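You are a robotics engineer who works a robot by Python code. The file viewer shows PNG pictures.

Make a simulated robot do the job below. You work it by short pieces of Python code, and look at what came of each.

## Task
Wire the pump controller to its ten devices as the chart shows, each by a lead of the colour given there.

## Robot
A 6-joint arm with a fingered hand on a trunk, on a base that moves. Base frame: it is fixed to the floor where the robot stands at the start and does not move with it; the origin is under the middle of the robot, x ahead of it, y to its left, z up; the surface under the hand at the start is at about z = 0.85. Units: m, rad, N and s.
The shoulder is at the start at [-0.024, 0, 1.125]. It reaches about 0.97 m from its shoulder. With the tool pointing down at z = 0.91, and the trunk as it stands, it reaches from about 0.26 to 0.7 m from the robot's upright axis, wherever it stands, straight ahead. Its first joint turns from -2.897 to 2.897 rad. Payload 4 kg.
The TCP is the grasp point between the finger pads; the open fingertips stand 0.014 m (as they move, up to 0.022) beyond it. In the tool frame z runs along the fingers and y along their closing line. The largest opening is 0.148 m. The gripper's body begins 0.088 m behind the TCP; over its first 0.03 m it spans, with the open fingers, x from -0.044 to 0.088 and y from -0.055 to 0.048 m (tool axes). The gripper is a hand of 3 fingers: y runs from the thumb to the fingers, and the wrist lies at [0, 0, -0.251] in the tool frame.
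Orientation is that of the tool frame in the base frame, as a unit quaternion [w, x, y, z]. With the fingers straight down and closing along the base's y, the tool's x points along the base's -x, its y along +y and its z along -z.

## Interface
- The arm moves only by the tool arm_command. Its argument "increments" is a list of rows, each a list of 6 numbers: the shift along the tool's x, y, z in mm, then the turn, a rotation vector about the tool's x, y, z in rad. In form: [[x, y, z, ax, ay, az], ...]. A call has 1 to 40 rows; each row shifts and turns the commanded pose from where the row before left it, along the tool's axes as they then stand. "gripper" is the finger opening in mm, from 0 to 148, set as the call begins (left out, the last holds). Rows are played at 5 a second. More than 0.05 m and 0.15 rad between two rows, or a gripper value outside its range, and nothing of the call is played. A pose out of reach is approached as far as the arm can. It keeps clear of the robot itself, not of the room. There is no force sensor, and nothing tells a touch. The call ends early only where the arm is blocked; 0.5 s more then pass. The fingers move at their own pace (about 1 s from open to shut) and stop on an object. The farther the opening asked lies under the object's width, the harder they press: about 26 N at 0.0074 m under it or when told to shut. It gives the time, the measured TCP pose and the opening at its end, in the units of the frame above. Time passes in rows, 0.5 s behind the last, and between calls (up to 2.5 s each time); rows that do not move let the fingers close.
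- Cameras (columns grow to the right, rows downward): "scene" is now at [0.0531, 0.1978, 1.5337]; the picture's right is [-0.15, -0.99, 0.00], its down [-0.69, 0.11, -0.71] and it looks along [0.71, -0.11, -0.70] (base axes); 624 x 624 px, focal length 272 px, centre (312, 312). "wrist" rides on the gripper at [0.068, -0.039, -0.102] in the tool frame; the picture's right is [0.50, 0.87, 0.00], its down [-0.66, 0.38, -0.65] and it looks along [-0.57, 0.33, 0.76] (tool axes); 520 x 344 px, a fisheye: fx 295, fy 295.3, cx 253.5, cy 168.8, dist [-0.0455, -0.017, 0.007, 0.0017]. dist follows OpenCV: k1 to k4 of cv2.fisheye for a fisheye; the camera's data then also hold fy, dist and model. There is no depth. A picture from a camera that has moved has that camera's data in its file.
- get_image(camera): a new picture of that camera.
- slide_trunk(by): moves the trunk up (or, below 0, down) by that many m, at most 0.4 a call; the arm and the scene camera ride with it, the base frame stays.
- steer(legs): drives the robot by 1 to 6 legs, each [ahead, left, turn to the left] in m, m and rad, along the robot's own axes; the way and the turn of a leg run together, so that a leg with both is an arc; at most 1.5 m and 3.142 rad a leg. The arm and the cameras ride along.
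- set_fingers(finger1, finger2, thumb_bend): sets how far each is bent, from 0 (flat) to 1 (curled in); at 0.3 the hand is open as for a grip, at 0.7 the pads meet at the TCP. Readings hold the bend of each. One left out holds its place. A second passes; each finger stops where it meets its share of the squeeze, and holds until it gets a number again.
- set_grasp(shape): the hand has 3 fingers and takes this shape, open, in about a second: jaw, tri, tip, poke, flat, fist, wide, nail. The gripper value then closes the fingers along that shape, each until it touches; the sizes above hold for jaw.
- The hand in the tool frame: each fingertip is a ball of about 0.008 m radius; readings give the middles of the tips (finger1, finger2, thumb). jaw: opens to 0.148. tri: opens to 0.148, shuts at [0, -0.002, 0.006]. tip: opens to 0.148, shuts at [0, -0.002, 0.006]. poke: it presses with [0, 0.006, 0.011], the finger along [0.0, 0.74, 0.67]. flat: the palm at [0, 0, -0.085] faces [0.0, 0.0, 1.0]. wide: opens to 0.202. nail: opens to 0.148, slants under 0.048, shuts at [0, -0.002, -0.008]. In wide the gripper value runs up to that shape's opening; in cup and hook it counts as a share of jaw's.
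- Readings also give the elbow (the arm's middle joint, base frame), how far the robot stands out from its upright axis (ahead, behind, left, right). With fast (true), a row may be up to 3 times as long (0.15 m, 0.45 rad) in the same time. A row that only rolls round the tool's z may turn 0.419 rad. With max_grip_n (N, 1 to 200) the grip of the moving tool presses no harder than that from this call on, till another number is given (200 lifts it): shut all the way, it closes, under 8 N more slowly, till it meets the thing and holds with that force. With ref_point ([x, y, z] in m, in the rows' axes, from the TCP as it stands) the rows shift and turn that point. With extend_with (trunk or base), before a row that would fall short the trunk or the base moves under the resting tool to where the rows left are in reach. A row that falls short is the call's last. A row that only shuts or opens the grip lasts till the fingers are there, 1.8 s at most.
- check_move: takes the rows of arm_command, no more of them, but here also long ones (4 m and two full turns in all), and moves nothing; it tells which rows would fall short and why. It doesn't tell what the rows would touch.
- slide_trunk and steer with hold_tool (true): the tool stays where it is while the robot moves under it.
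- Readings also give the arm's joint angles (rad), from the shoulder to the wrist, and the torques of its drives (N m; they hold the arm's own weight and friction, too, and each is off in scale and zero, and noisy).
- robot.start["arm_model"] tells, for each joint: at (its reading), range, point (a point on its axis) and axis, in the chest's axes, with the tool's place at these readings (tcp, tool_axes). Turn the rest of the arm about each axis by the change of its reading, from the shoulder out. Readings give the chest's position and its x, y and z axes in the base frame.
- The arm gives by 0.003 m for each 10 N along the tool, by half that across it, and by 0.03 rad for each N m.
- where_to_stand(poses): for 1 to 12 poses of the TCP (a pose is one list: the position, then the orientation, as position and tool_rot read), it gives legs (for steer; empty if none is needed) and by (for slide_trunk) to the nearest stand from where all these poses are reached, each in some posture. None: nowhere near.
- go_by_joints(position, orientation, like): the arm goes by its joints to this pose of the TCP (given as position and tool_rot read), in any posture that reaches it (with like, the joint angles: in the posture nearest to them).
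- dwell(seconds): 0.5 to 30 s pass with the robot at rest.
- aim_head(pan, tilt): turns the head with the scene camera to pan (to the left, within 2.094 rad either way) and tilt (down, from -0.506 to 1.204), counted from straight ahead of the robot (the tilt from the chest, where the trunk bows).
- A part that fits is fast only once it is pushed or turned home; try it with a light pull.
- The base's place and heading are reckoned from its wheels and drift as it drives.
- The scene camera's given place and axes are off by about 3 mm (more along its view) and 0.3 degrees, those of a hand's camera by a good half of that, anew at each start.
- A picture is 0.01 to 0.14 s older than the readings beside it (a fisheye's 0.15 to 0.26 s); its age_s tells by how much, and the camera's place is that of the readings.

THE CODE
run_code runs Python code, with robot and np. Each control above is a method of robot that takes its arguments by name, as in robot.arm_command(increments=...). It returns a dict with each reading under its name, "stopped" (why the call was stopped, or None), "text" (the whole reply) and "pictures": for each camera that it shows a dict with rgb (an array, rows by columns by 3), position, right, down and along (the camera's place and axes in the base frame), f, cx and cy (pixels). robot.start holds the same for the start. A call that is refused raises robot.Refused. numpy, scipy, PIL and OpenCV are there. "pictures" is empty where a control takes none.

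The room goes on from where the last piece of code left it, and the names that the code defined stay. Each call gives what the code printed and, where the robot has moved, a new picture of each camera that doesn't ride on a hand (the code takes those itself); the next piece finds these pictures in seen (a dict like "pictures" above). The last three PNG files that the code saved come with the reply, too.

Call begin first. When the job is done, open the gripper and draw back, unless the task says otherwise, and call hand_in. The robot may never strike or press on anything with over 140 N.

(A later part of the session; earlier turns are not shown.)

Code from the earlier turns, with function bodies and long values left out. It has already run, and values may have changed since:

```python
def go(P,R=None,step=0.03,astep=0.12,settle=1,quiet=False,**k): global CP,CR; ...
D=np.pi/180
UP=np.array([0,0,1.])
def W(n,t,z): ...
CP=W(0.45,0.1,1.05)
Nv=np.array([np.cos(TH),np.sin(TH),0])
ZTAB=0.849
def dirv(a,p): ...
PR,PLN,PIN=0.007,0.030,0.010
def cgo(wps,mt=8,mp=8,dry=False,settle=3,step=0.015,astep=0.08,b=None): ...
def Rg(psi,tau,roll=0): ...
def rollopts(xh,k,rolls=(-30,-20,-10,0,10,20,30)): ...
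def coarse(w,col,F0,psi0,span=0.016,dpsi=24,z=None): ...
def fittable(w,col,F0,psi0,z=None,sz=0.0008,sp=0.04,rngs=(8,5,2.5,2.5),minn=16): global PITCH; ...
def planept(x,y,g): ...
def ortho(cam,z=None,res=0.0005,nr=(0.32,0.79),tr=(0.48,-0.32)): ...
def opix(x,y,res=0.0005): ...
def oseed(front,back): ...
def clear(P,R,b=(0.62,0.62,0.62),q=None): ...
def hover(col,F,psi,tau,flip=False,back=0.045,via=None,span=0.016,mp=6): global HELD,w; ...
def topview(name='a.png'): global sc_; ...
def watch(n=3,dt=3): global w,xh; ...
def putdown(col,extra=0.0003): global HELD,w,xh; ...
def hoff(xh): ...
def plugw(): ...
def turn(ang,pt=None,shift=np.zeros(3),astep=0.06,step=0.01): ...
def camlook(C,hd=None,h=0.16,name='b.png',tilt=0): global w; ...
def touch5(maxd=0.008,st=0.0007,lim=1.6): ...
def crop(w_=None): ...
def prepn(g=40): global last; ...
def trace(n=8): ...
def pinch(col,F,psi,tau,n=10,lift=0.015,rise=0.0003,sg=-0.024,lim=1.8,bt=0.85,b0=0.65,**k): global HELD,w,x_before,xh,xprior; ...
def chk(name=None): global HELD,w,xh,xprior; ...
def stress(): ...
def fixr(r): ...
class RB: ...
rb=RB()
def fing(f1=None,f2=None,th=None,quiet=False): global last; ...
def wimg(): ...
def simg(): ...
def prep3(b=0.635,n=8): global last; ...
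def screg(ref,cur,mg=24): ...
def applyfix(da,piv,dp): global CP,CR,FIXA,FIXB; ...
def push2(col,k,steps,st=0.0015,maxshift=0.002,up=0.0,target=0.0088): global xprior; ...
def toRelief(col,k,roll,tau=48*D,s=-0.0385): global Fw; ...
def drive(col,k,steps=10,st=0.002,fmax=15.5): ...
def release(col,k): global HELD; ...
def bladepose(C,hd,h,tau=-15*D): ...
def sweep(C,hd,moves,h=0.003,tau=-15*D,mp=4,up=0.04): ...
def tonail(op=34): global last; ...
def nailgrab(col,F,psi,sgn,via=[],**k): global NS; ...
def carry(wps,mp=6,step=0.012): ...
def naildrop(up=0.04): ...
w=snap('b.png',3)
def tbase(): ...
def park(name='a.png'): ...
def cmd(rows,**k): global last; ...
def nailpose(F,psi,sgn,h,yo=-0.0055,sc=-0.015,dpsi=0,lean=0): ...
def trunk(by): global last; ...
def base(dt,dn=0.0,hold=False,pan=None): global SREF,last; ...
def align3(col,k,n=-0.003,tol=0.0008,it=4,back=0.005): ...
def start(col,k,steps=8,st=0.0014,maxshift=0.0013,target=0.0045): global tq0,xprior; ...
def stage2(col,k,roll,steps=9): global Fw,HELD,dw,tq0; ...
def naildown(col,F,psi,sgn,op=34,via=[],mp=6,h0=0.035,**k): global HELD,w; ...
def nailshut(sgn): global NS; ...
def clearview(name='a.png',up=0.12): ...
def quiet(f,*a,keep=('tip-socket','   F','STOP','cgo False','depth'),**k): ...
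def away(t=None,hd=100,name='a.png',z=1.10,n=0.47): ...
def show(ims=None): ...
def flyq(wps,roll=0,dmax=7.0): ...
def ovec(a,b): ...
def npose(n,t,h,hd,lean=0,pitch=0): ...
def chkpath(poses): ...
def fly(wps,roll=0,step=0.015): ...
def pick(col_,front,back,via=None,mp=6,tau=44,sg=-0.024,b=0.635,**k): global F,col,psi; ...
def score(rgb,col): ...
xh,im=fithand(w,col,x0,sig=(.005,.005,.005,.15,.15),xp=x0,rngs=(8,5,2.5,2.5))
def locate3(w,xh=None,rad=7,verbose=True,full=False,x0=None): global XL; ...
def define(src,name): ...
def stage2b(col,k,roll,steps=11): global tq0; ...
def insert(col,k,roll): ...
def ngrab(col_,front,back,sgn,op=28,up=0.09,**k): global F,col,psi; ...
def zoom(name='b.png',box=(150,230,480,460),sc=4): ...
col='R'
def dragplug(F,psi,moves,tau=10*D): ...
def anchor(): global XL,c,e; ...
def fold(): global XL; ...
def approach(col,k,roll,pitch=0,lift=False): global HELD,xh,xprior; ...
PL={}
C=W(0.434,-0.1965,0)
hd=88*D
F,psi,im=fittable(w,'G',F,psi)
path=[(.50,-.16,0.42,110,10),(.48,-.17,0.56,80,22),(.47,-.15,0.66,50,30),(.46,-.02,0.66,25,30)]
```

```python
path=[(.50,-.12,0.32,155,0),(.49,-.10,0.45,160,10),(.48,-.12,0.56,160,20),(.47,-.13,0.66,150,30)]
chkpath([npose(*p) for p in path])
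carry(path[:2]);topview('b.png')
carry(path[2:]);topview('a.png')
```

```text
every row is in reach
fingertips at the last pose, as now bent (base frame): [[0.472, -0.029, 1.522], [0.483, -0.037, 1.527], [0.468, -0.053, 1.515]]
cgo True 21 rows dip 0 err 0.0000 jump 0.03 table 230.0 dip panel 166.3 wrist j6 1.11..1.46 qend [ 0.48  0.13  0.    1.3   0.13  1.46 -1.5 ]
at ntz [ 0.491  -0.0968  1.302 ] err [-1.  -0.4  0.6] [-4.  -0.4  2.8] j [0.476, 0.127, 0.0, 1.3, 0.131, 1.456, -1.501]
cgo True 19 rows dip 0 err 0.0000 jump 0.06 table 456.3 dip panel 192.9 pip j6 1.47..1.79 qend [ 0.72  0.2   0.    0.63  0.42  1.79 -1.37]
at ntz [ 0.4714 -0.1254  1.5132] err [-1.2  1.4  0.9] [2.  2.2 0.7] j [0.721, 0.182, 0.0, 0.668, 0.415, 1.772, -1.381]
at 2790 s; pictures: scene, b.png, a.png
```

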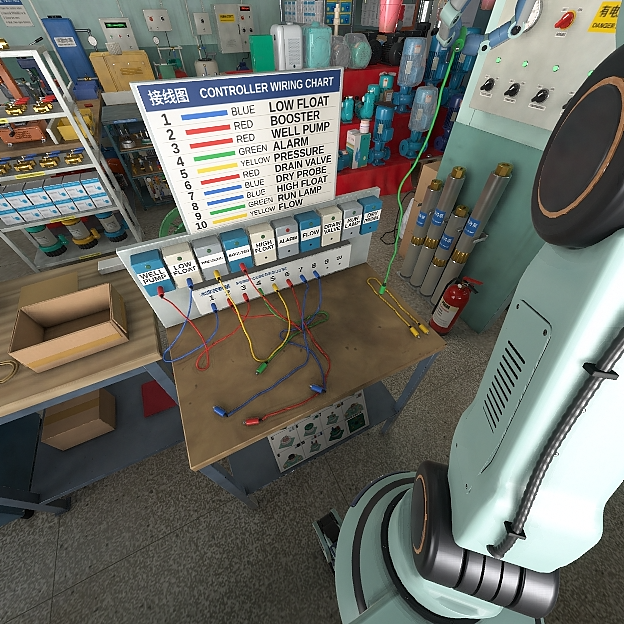

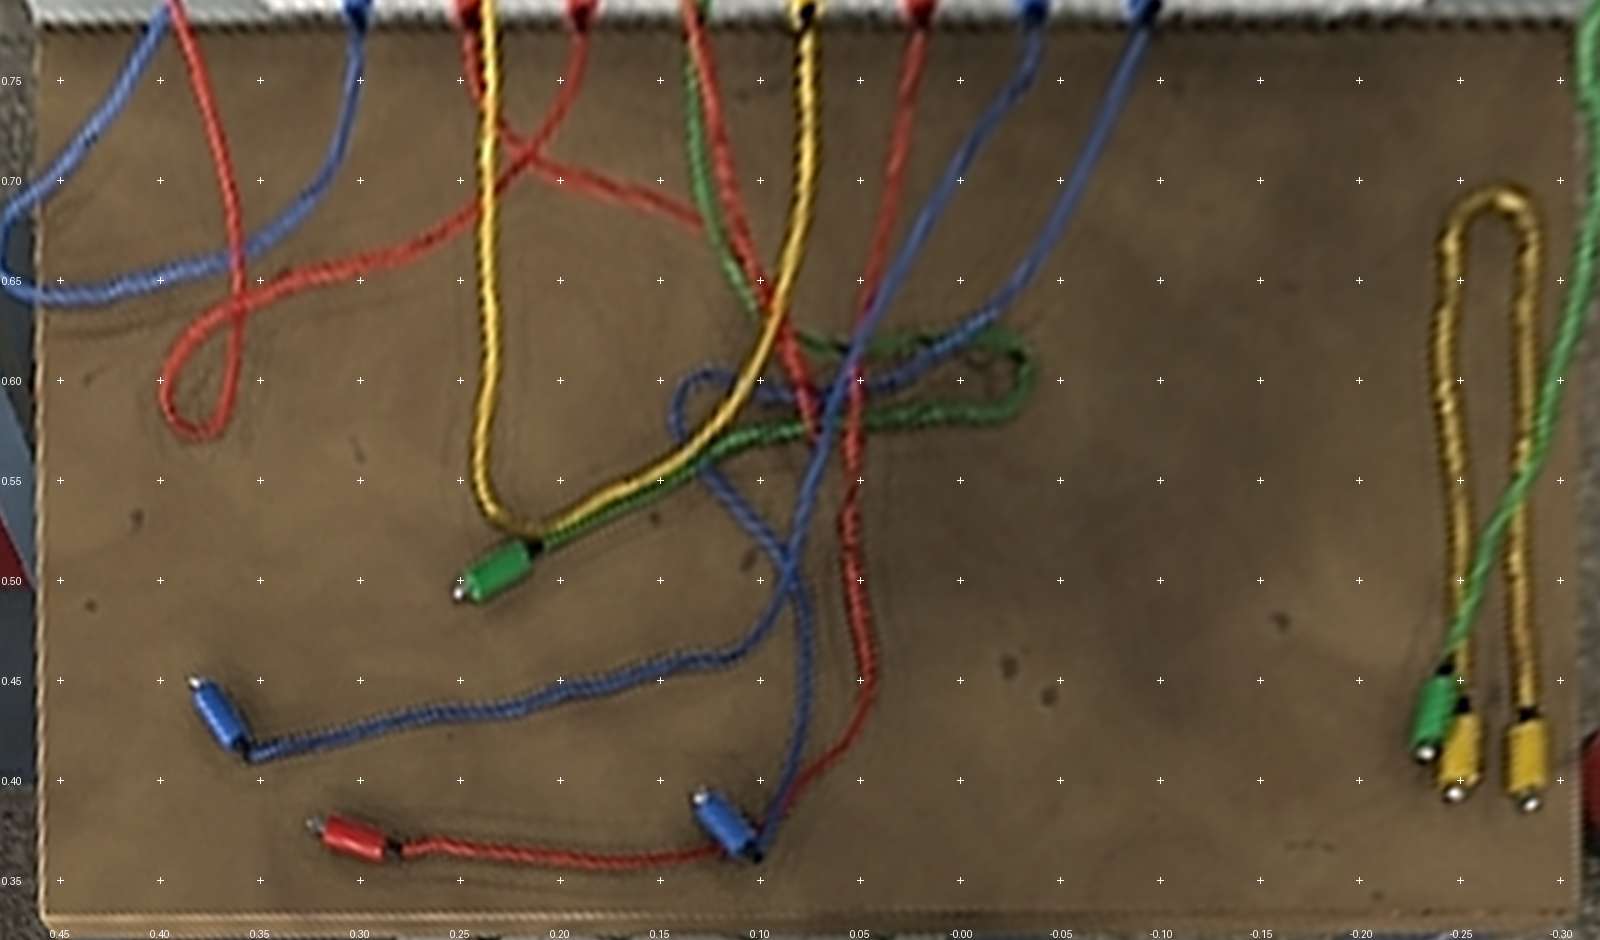

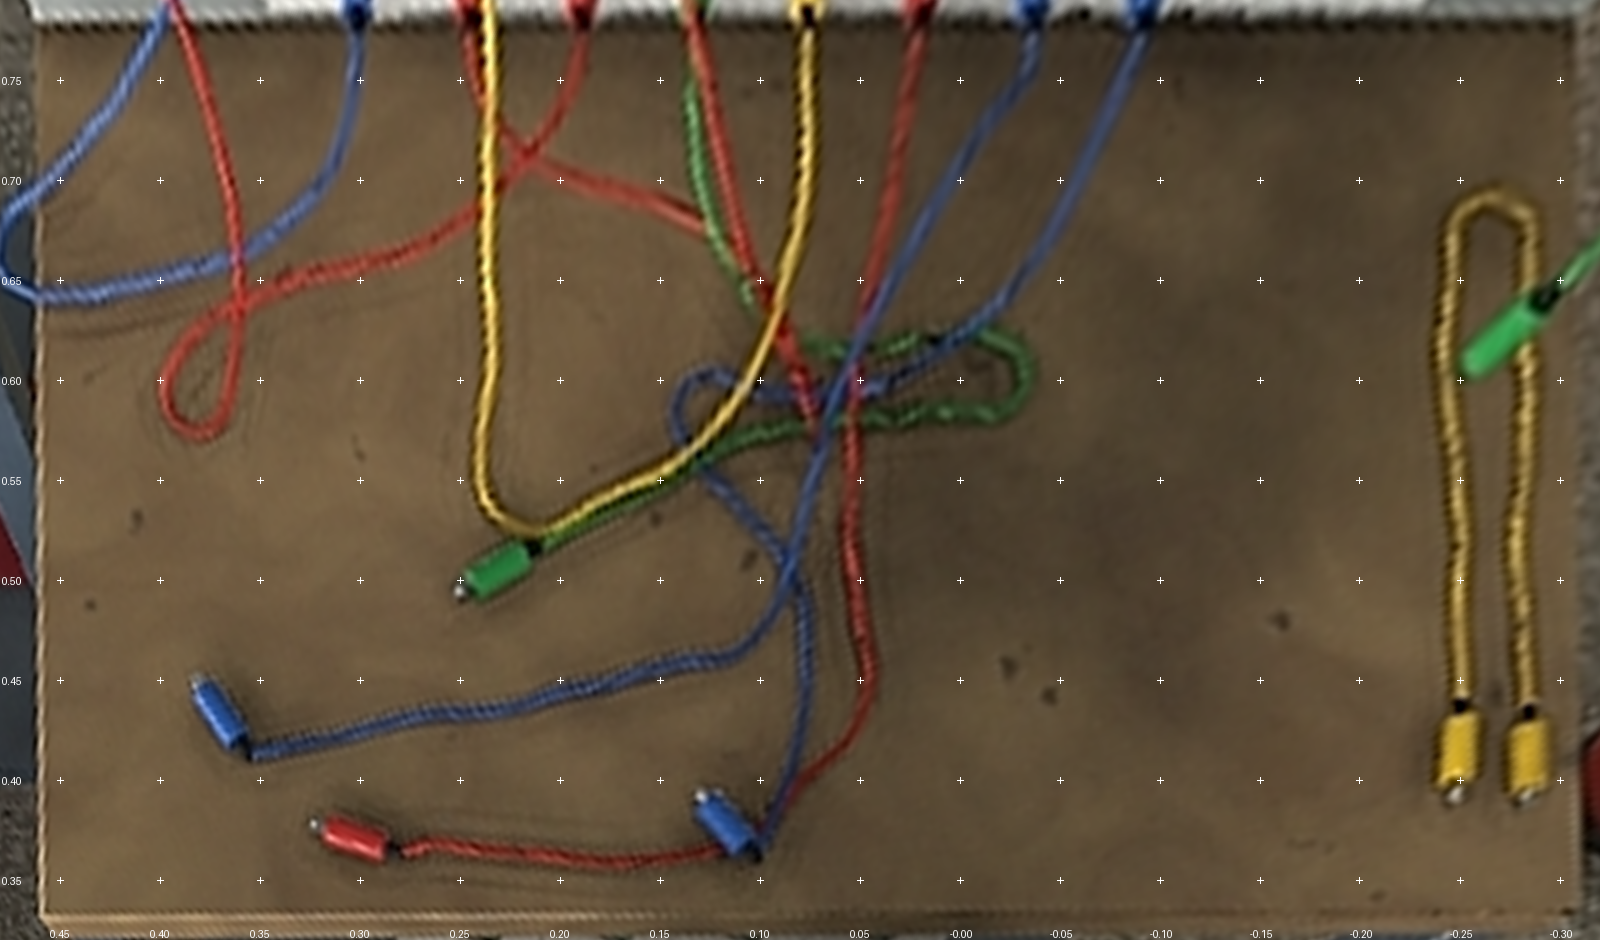

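```python
path=[(.47,-.10,0.67,110,30),(.47,-.05,0.67,65,30),(.47,0.0,0.66,25,30)]
chkpath([npose(*p) for p in path])
carry(path,step=0.008)
last=rb.dwell(seconds=6)
carry([(.47,0.0,0.60,25,25)],step=0.006);last=rb.dwell(seconds=2);topview('a.png')
```

```text
every row is in reach
fingertips at the last pose, as now bent (base frame): [[0.46, 0.078, 1.526], [0.447, 0.073, 1.518], [0.446, 0.098, 1.518]]
cgo True 22 rows dip 0 err 0.0000 jump 0.12 table 644.4 dip panel 225.8 dip j6 1.63..1.79 qend [ 0.39 -0.04  0.    0.95  0.23  1.63  1.03]
at ntz [ 0.4702 -0.0014  1.5111] err [-1.1  2.4 -0.4] [-2.4 -3.2 -2.9] j [0.372, -0.044, 0.0, 0.958, 0.215, 1.623, 1.04]
cgo True 11 rows dip 0 err 0.0000 jump 0.02 table 586.7 dip panel 226.0 dip j6 1.53..1.62 qend [ 0.36 -0.08  0.    1.17  0.18  1.53  1.02]
at ntz [ 0.4681 -0.0037  1.4516] err [-2.7 -0.4  0.2] [ 1.5 -3.2  4.4] j [0.354, -0.082, 0.0, 1.175, 0.185, 1.527, 1.018]
at 2807 s; pictures: scene, a.png
```

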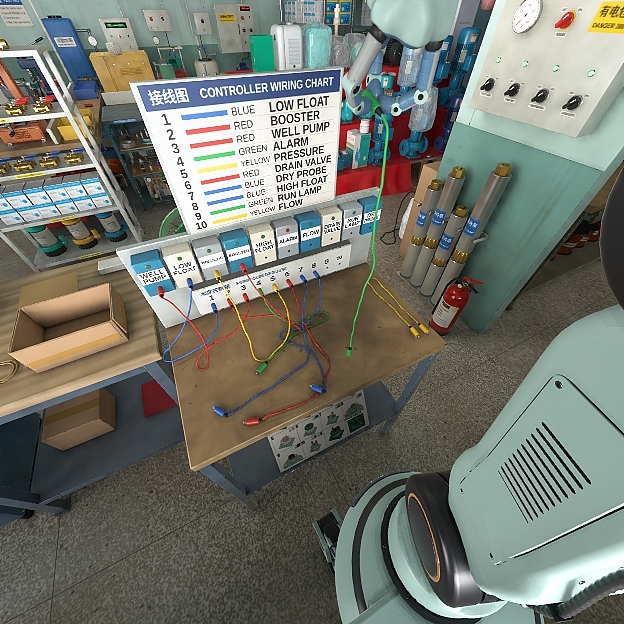

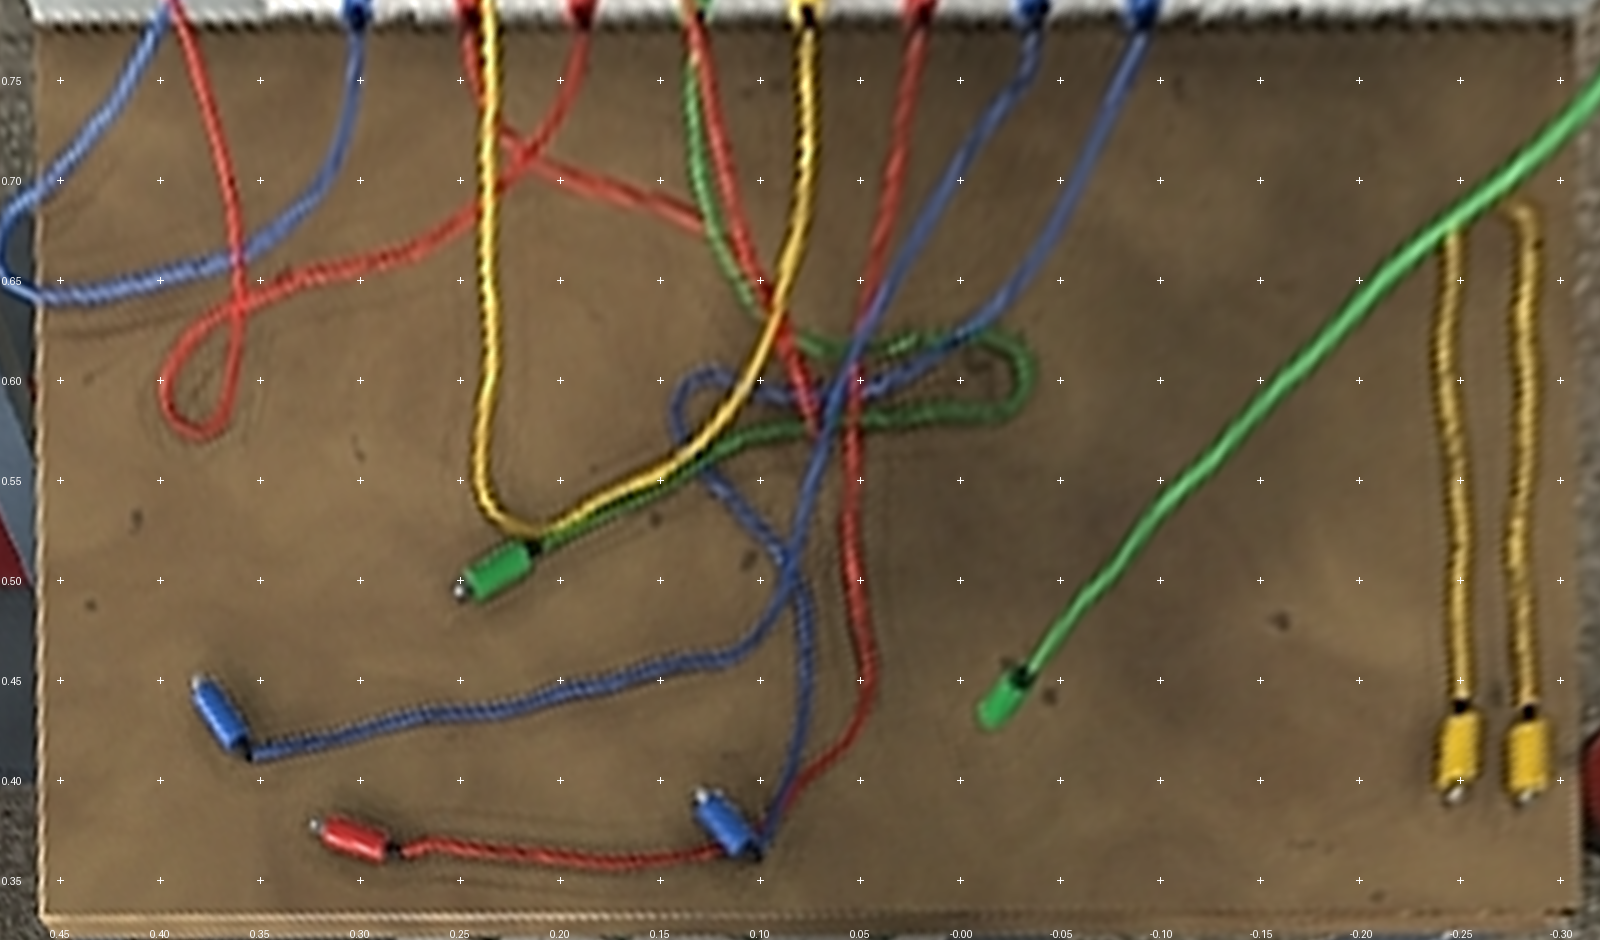

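```python
carry([(.455,-.025,0.575,25,22),(.445,-.07,0.535,20,18),(.44,-.14,0.46,15,12)],step=0.008);topview('b.png')
carry([(.44,-.20,0.37,10,6),(.46,-.24,0.27,10,0)],step=0.01);topview('a.png')
```

```text
cgo True 26 rows dip 0 err 0.0000 jump 0.02 table 451.9 dip panel 225.7 cam j6 1.43..1.53 qend [0.66 0.06 0.   1.39 0.2  1.43 0.85]
at ntz [ 0.4378 -0.1436  1.311 ] err [-2.4 -0.1 -0.1] [-5.6 -0.  -1. ] j [0.653, 0.056, 0.0, 1.396, 0.192, 1.431, 0.85]
cgo True 22 rows dip 0 err 0.0000 jump 0.02 table 268.5 dip panel 177.1 cam j6 1.23..1.42 qend [0.7  0.43 0.   1.4  0.08 1.23 0.87]
at ntz [ 0.4603 -0.2435  1.1224] err [0.3 0.6 1.4] [ 2.2 -1.8  7.2] j [0.696, 0.422, 0.0, 1.403, 0.079, 1.232, 0.867]
at 2819 s; pictures: scene, b.png, a.png
```

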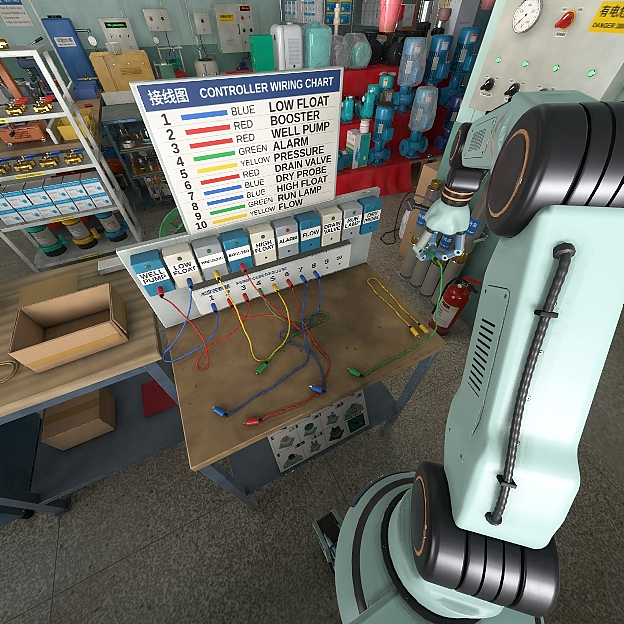

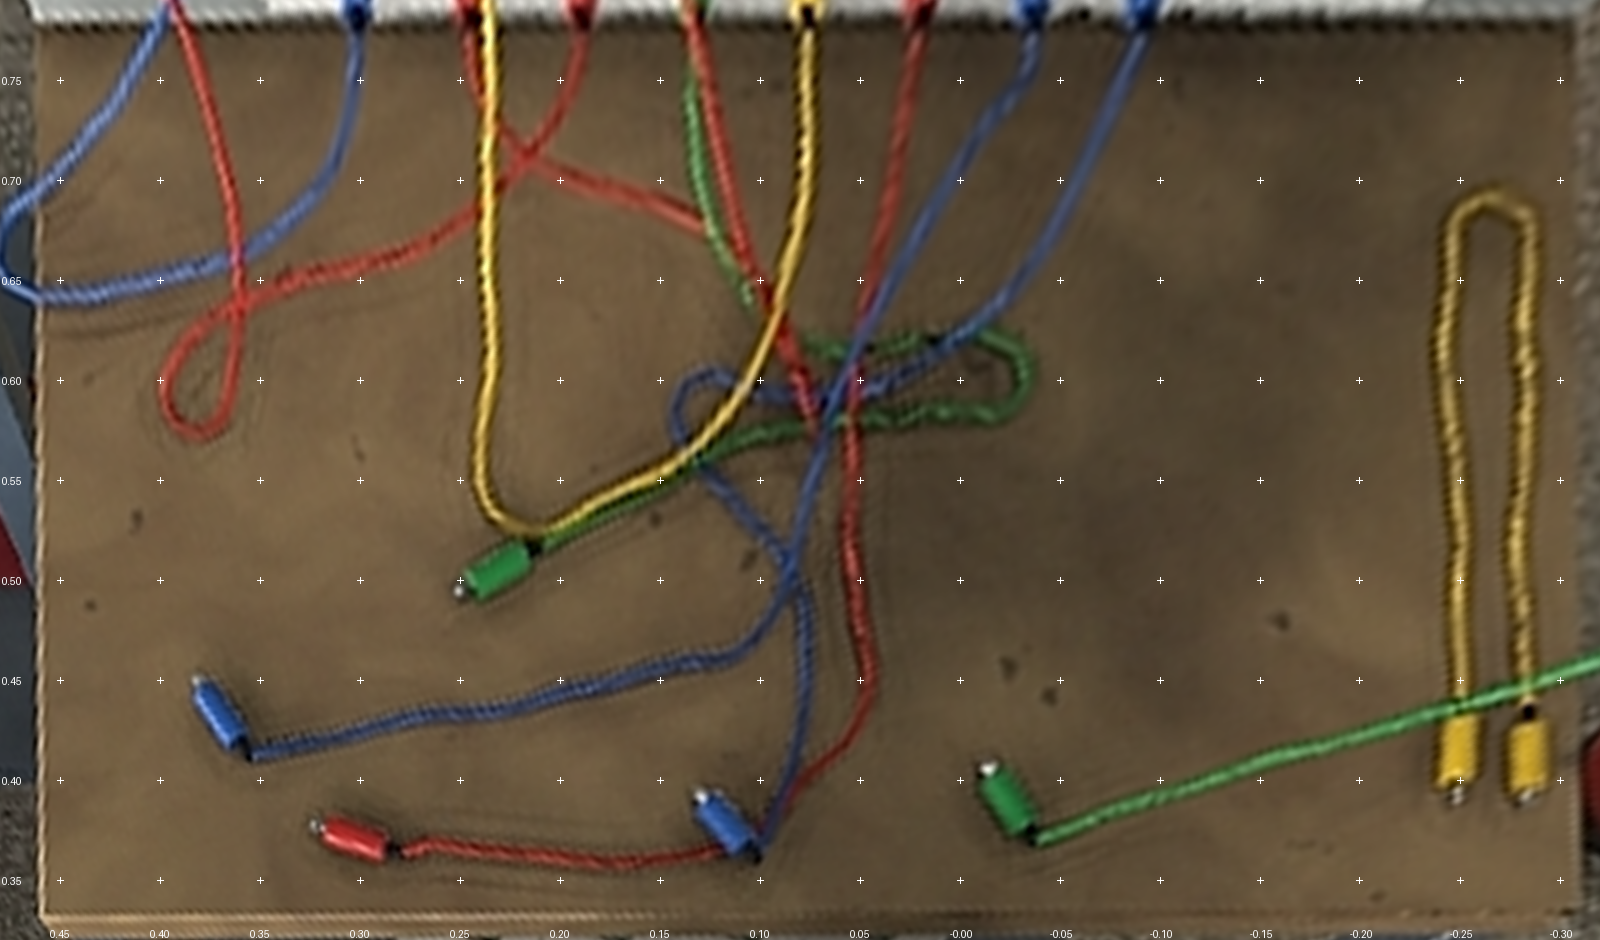

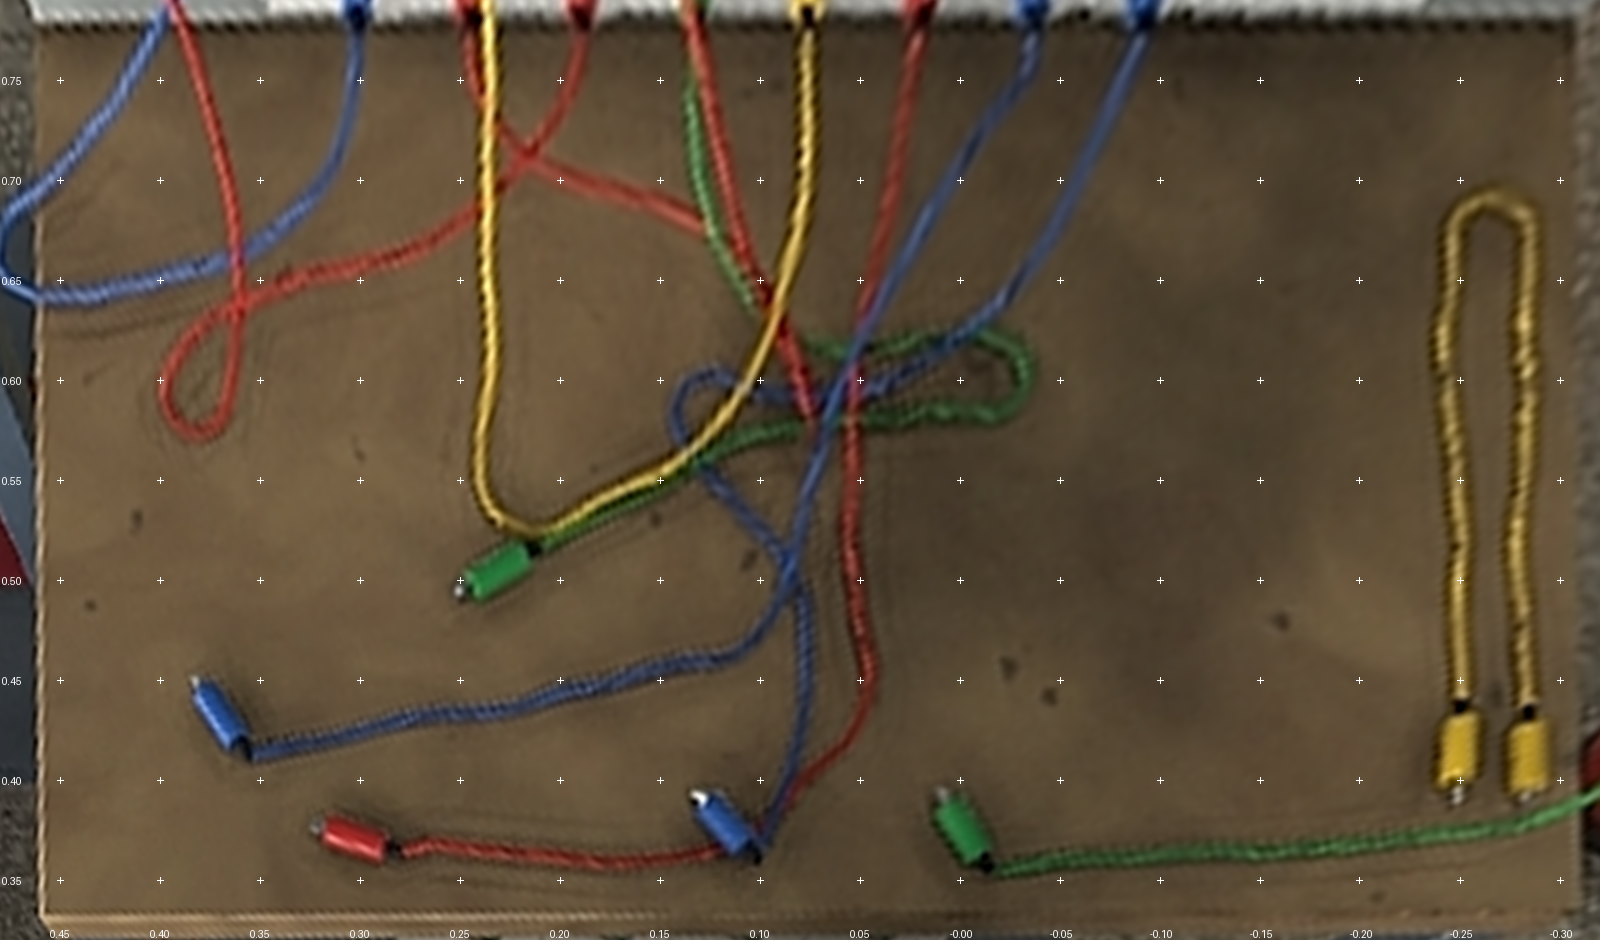

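```python
carry([(.53,-.19,0.24,20,0),(.58,-.13,0.17,35,0)],step=0.01);topview('b.png')
trunk(-0.10)
carry([(.585,-.11,0.09,45,0),(.585,-.11,0.04,45,0)],step=0.01);topview('a.png')
```

```text
cgo True 21 rows dip 0 err 0.0000 jump 0.02 table 168.5 dip panel 80.0 cam j6 1.10..1.23 qend [0.41 0.64 0.   1.31 0.05 1.1  0.73]
at ntz [ 0.5818 -0.1342  1.0194] err [ 0.3 -0.5 -1.6] [-1.9 -0.6  7.1] j [0.405, 0.634, 0.0, 1.311, 0.049, 1.094, 0.726]
[-0.191, 0.126] [-0.0445713090923007, 0.09304316536949829, 1.0462000000000005] [] [-1.   0.5  0.5]
resync [ 0.5955 -0.0148  1.0222] [ 0.2 -0.1  1.1]
cgo True 15 rows dip 0 err 0.0000 jump 0.02 table 38.5 dip panel 67.5 pip-plug7 j6 1.08..1.36 qend [0.36 0.64 0.   1.25 0.07 1.08 0.59]
at ntz [ 0.587  -0.1129  0.8905] err [-0.2  0.4 -0.5] [-3.4  2.9 -4.2] j [0.361, 0.642, 0.0, 1.244, 0.068, 1.087, 0.597]
at 2830 s; pictures: scene, b.png, a.png
```

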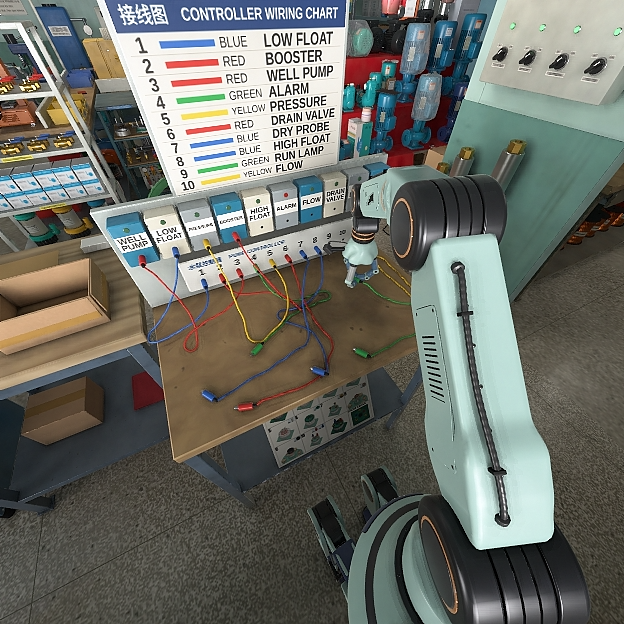

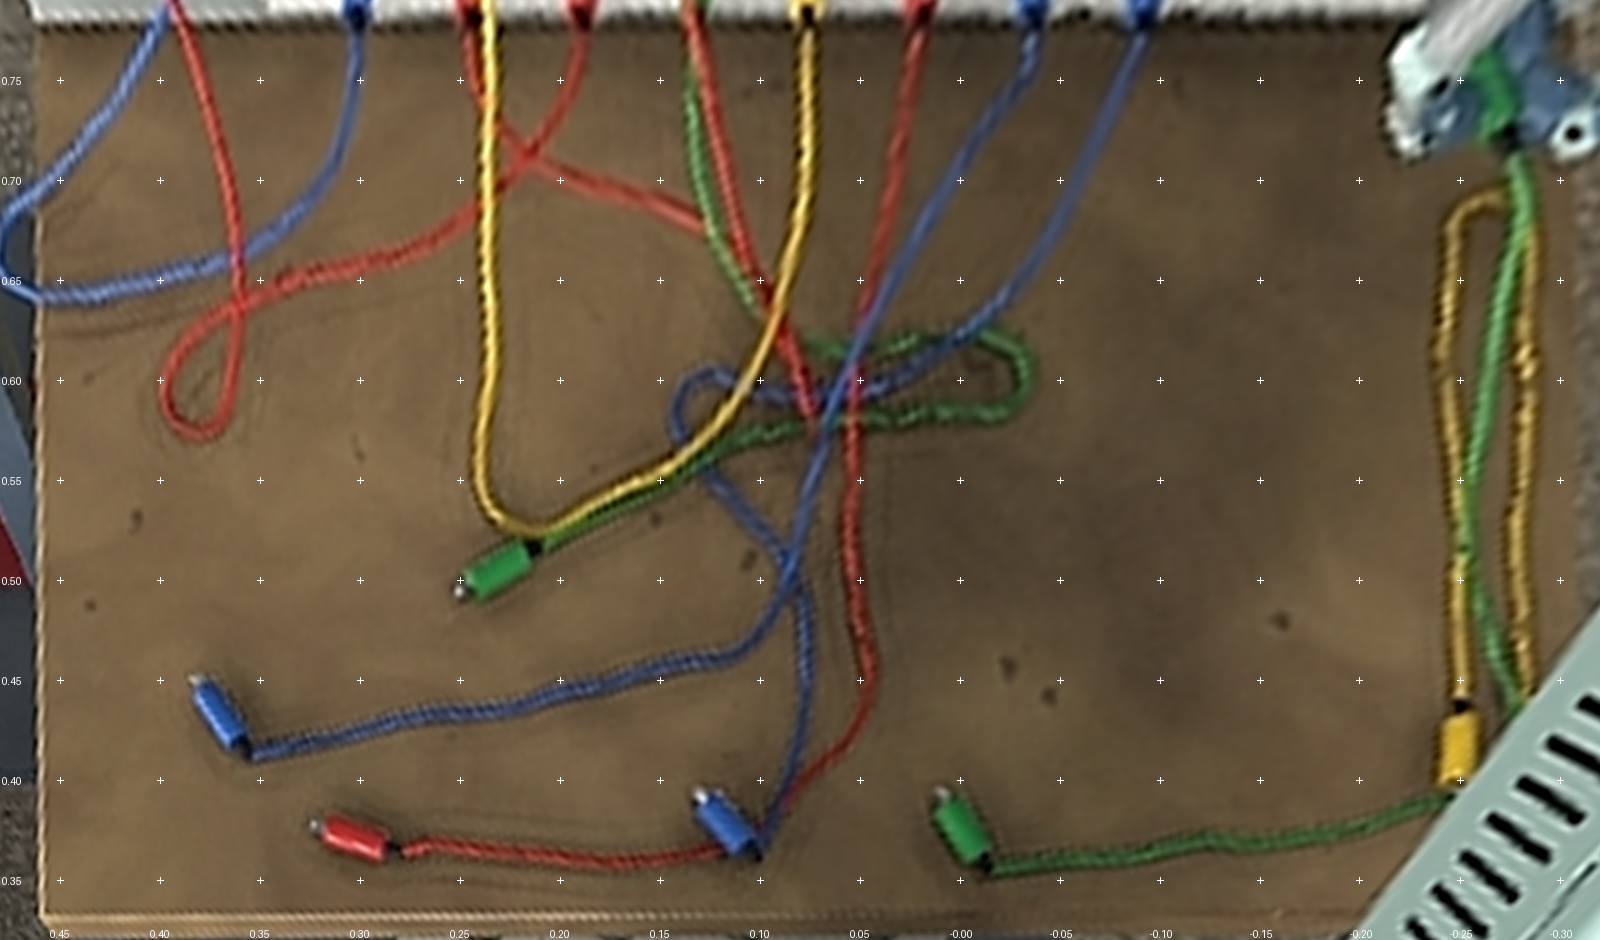

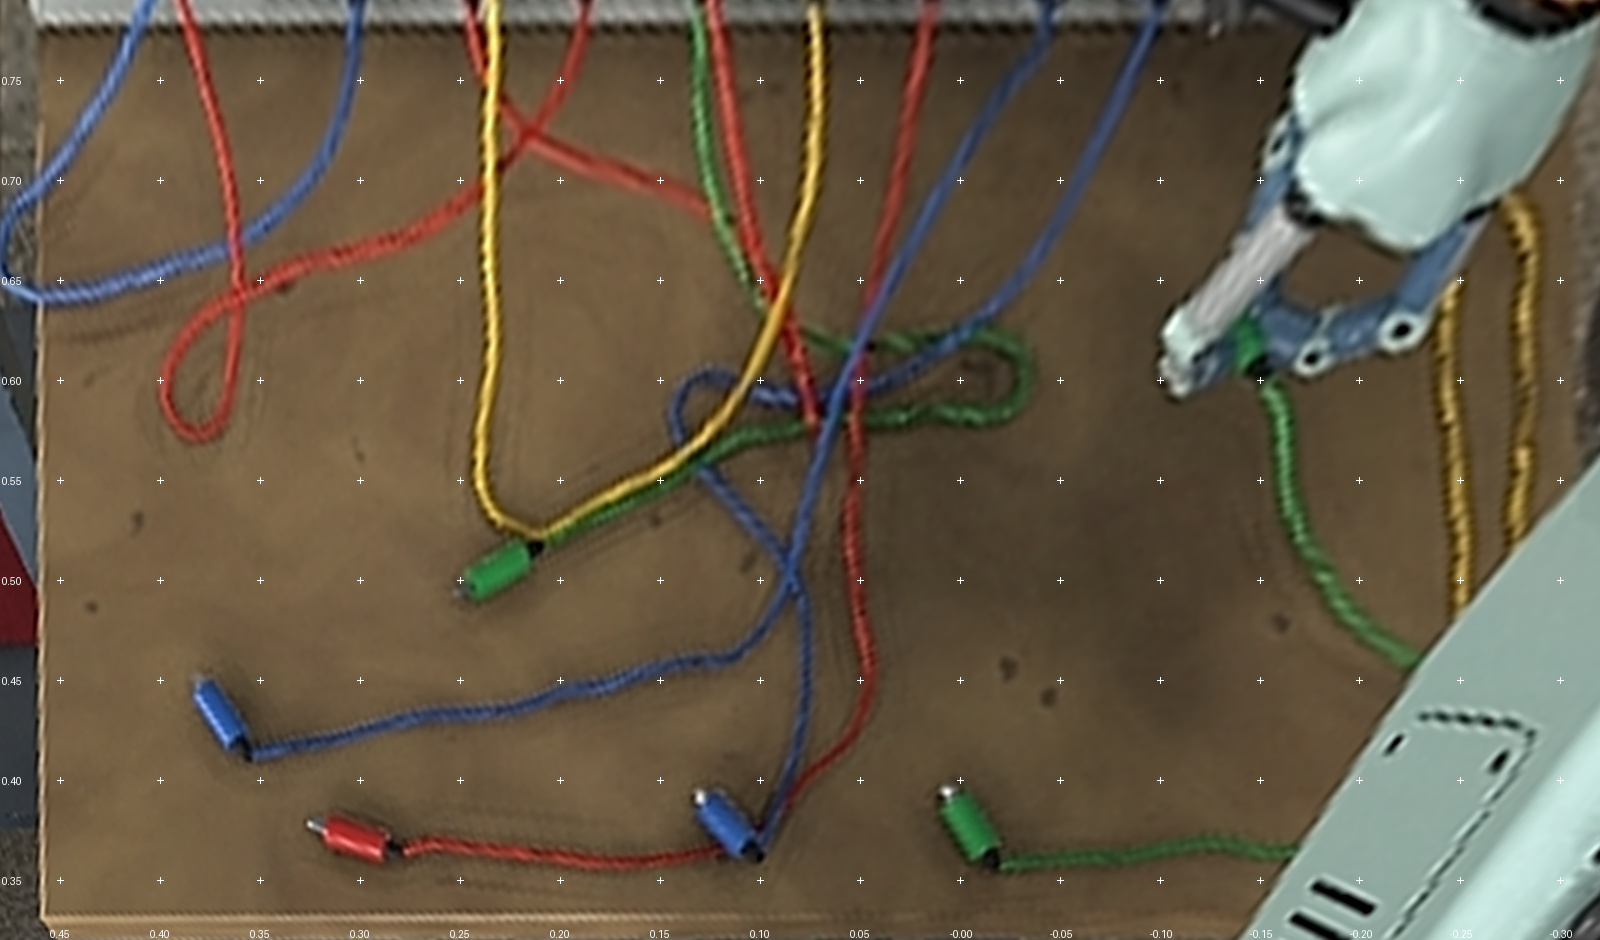

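```python
carry([(.585,-.11,0.012,42,0)],step=0.008)
naildrop(0.05)
F0=(W(.585,-0.11,ZTAB+PR)+0.015*dirv(40*D,0),40*D)
go(CP+0.05*UP-0.03*Nv,step=0.02,settle=0,quiet=True)
prep3()
pick('G',F0,None,tau=45,sg=-0.025)
```

```text
cgo True 4 rows dip 0 err 0.0000 jump 0.02 table 10.5 dip panel 49.4 cam-plug7 j6 1.03..1.07 qend [0.36 0.67 0.   1.27 0.08 1.03 0.64]
at ntz [ 0.5887 -0.1138  0.862 ] err [ 1.7 -0.  -1. ] [-4.1  4.8  1.4] j [0.36, 0.681, 0.0, 1.26, 0.07, 1.035, 0.644]
   2844.8 [0.63, 0.63, 1.0] [[18.3, 10.2, 5.3], [-18.0, 11.6, 6.3], [-0.4, 27.7, -38.8]] [0.69, -20.95, 0.23, -7.37, 0.06, 0.02, 0.01]
[ 0.5982 -0.1028  0.856 ] 40.0
hover 
cgo True 18 rows dip 0 err 0.0000 jump 0.08 table 30.8 tip panel 103.6 cam j6 0.80..1.11 qend [0.68 0.54 0.   1.72 1.27 0.87 1.04]
coarse 0.98 moved 5.0 mm
fit ntz [ 0.5985 -0.0968  0.8551] psi 44.4 pitch -1.8 {0: (48, 0.07), 1: (13, 0.04), 3: (9, 0.0), 4: (5, -0.05)}
pinch 
tips rel plug (along,left,up) f1,f2,th [[-24.4, -17.8, 15.2], [-24.6, 18.5, 13.5], [-68.7, 0.9, 34.0]]
tips rel plug (along,left,up) f1,f2,th [[-24.6, -17.5, 10.0], [-24.2, 18.8, 8.3], [-67.9, 1.5, 27.1]]
tips rel plug (along,left,up) f1,f2,th [[-25.0, -19.1, 6.3], [-24.8, 17.2, 4.7], [-69.6, -0.2, 24.3]]
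touch after 3.5 mm [ 1.7   1.02 -0.33] z 0.8696
tips rel plug (along,left,up) f1,f2,th [[-23.1, -15.5, 3.5], [-24.0, 14.5, 4.6], [-70.3, -0.2, 20.2]]
depth 4.4 h0 1.7
[[12.3, 4.2, 5.3], [-12.6, 4.0, 5.1], [-0.3, 27.8, -41.3]] [[-24.1, -14.1, 4.3], [-24.6, 10.8, 4.6], [-74.1, -2.4, 20.2]] tau 45.4 yaw 1.0
at 2867 s; pictures: scene, b.png, a.png
```

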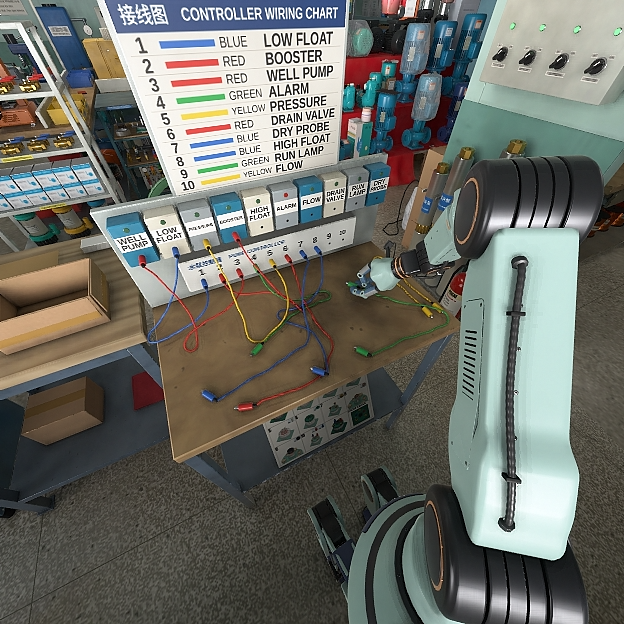

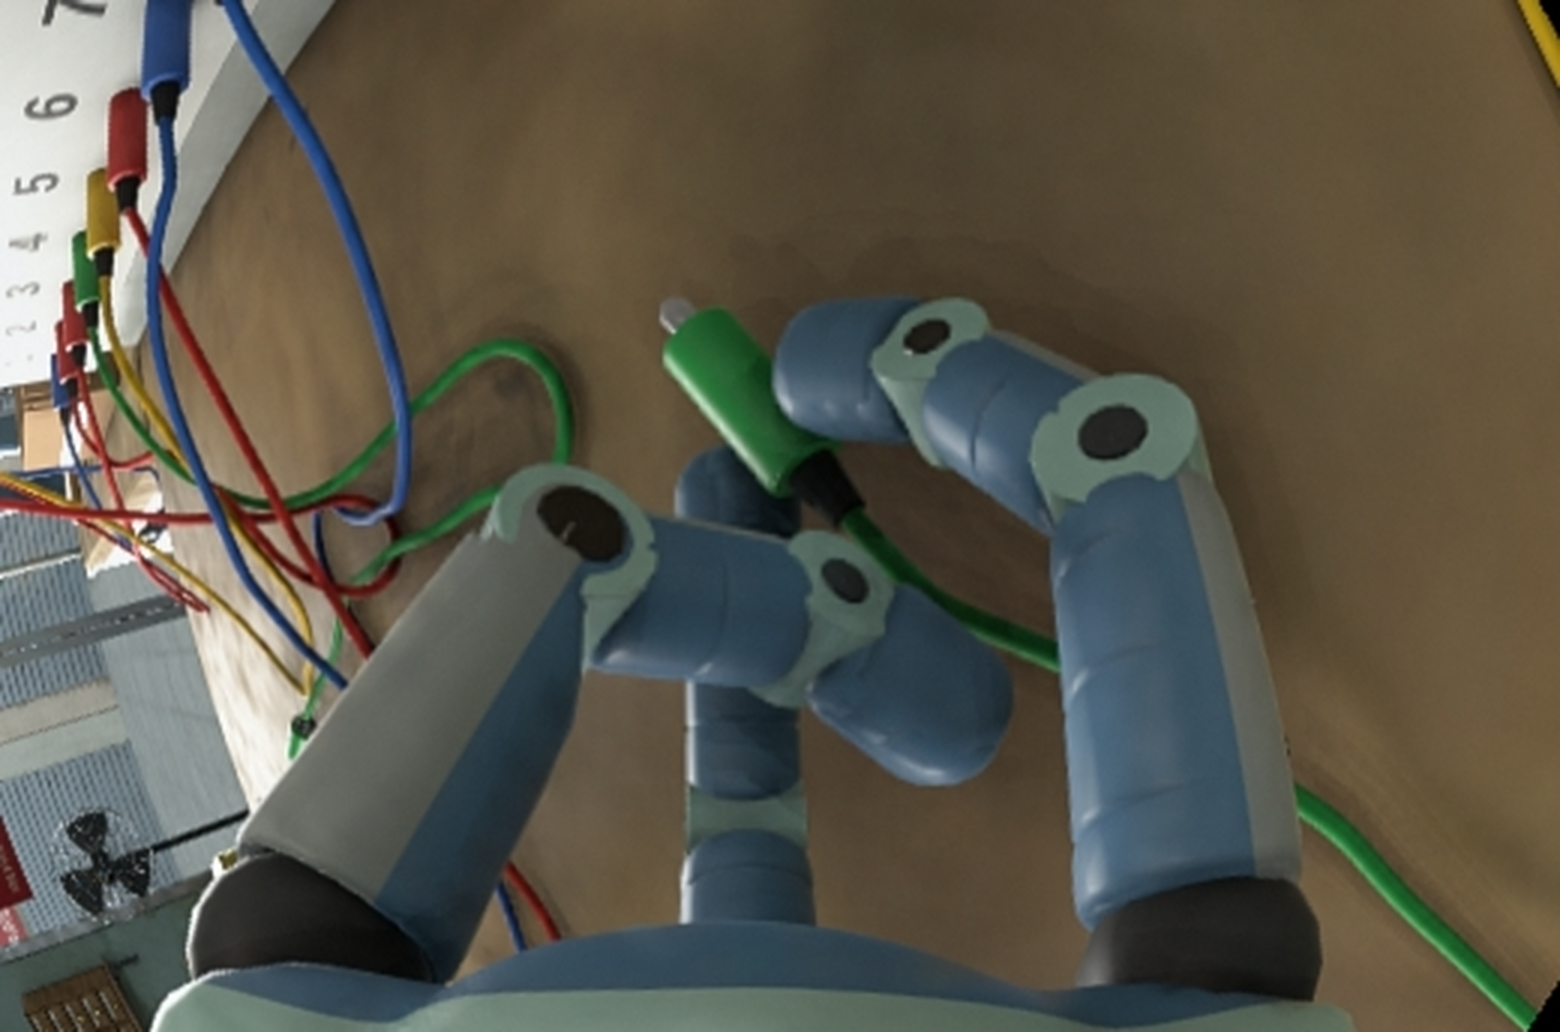

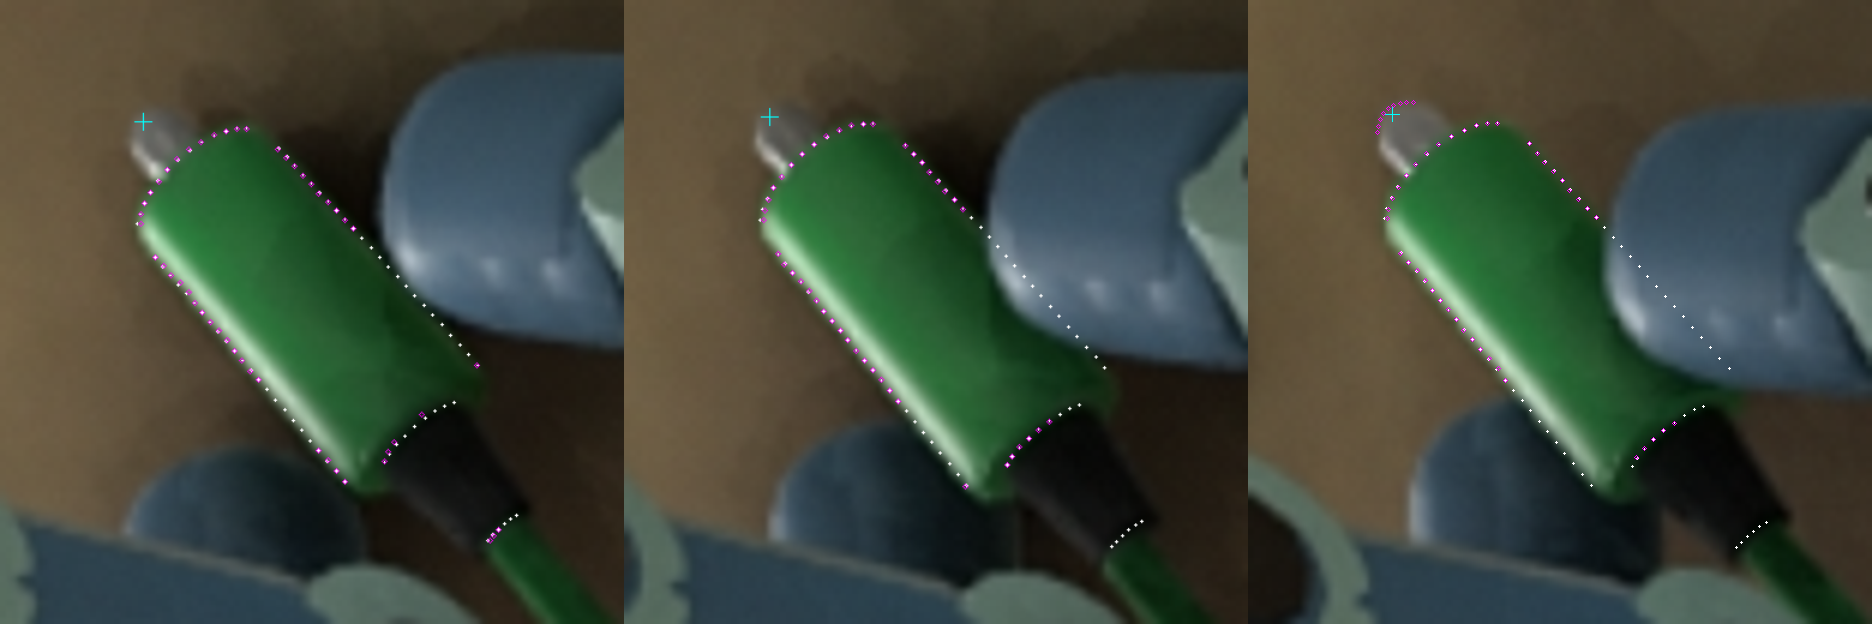

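```python
k=8;ROLL=7*D
rollopts(xh,k,(0,5,10))
flyq([(0.61,-0.10,0.915,36),(0.645,-0.10,0.938,20),(0.68,-0.0984,0.936,11.5)],roll=ROLL)
show(quiet(approach,col,k,ROLL))
```

```text
8 0: j5 1.16 j6 0.36/0.36 j7 1.77 e0.000
   5: j5 1.19 j6 0.44/0.44 j7 1.79 e0.000
   10: j5 1.22 j6 0.52/0.53 j7 1.82 e0.000
fly 
   px [[231.7, 112.3], [261.7, 146.7]] tau 44.2 yaw 1.1 s -23.9 depth 4.3 corr 2.3 [[12.3, 4.2, 5.3], [-12.6, 4.0, 5.1]]
approach 
[-26.2   1.2  -1.4] axis yaw -1.1 pitch 0.4 | [-23.8, -14.3, 4.9 tau 43.4 yaw 1.8
[-13.3  -0.8   0.4] axis yaw 1.1 pitch -1.1 | [-23.7, -13.6, 3.9 tau 44.3 yaw 0.8
at 2872 s; pictures: scene, a.png, b.png
```

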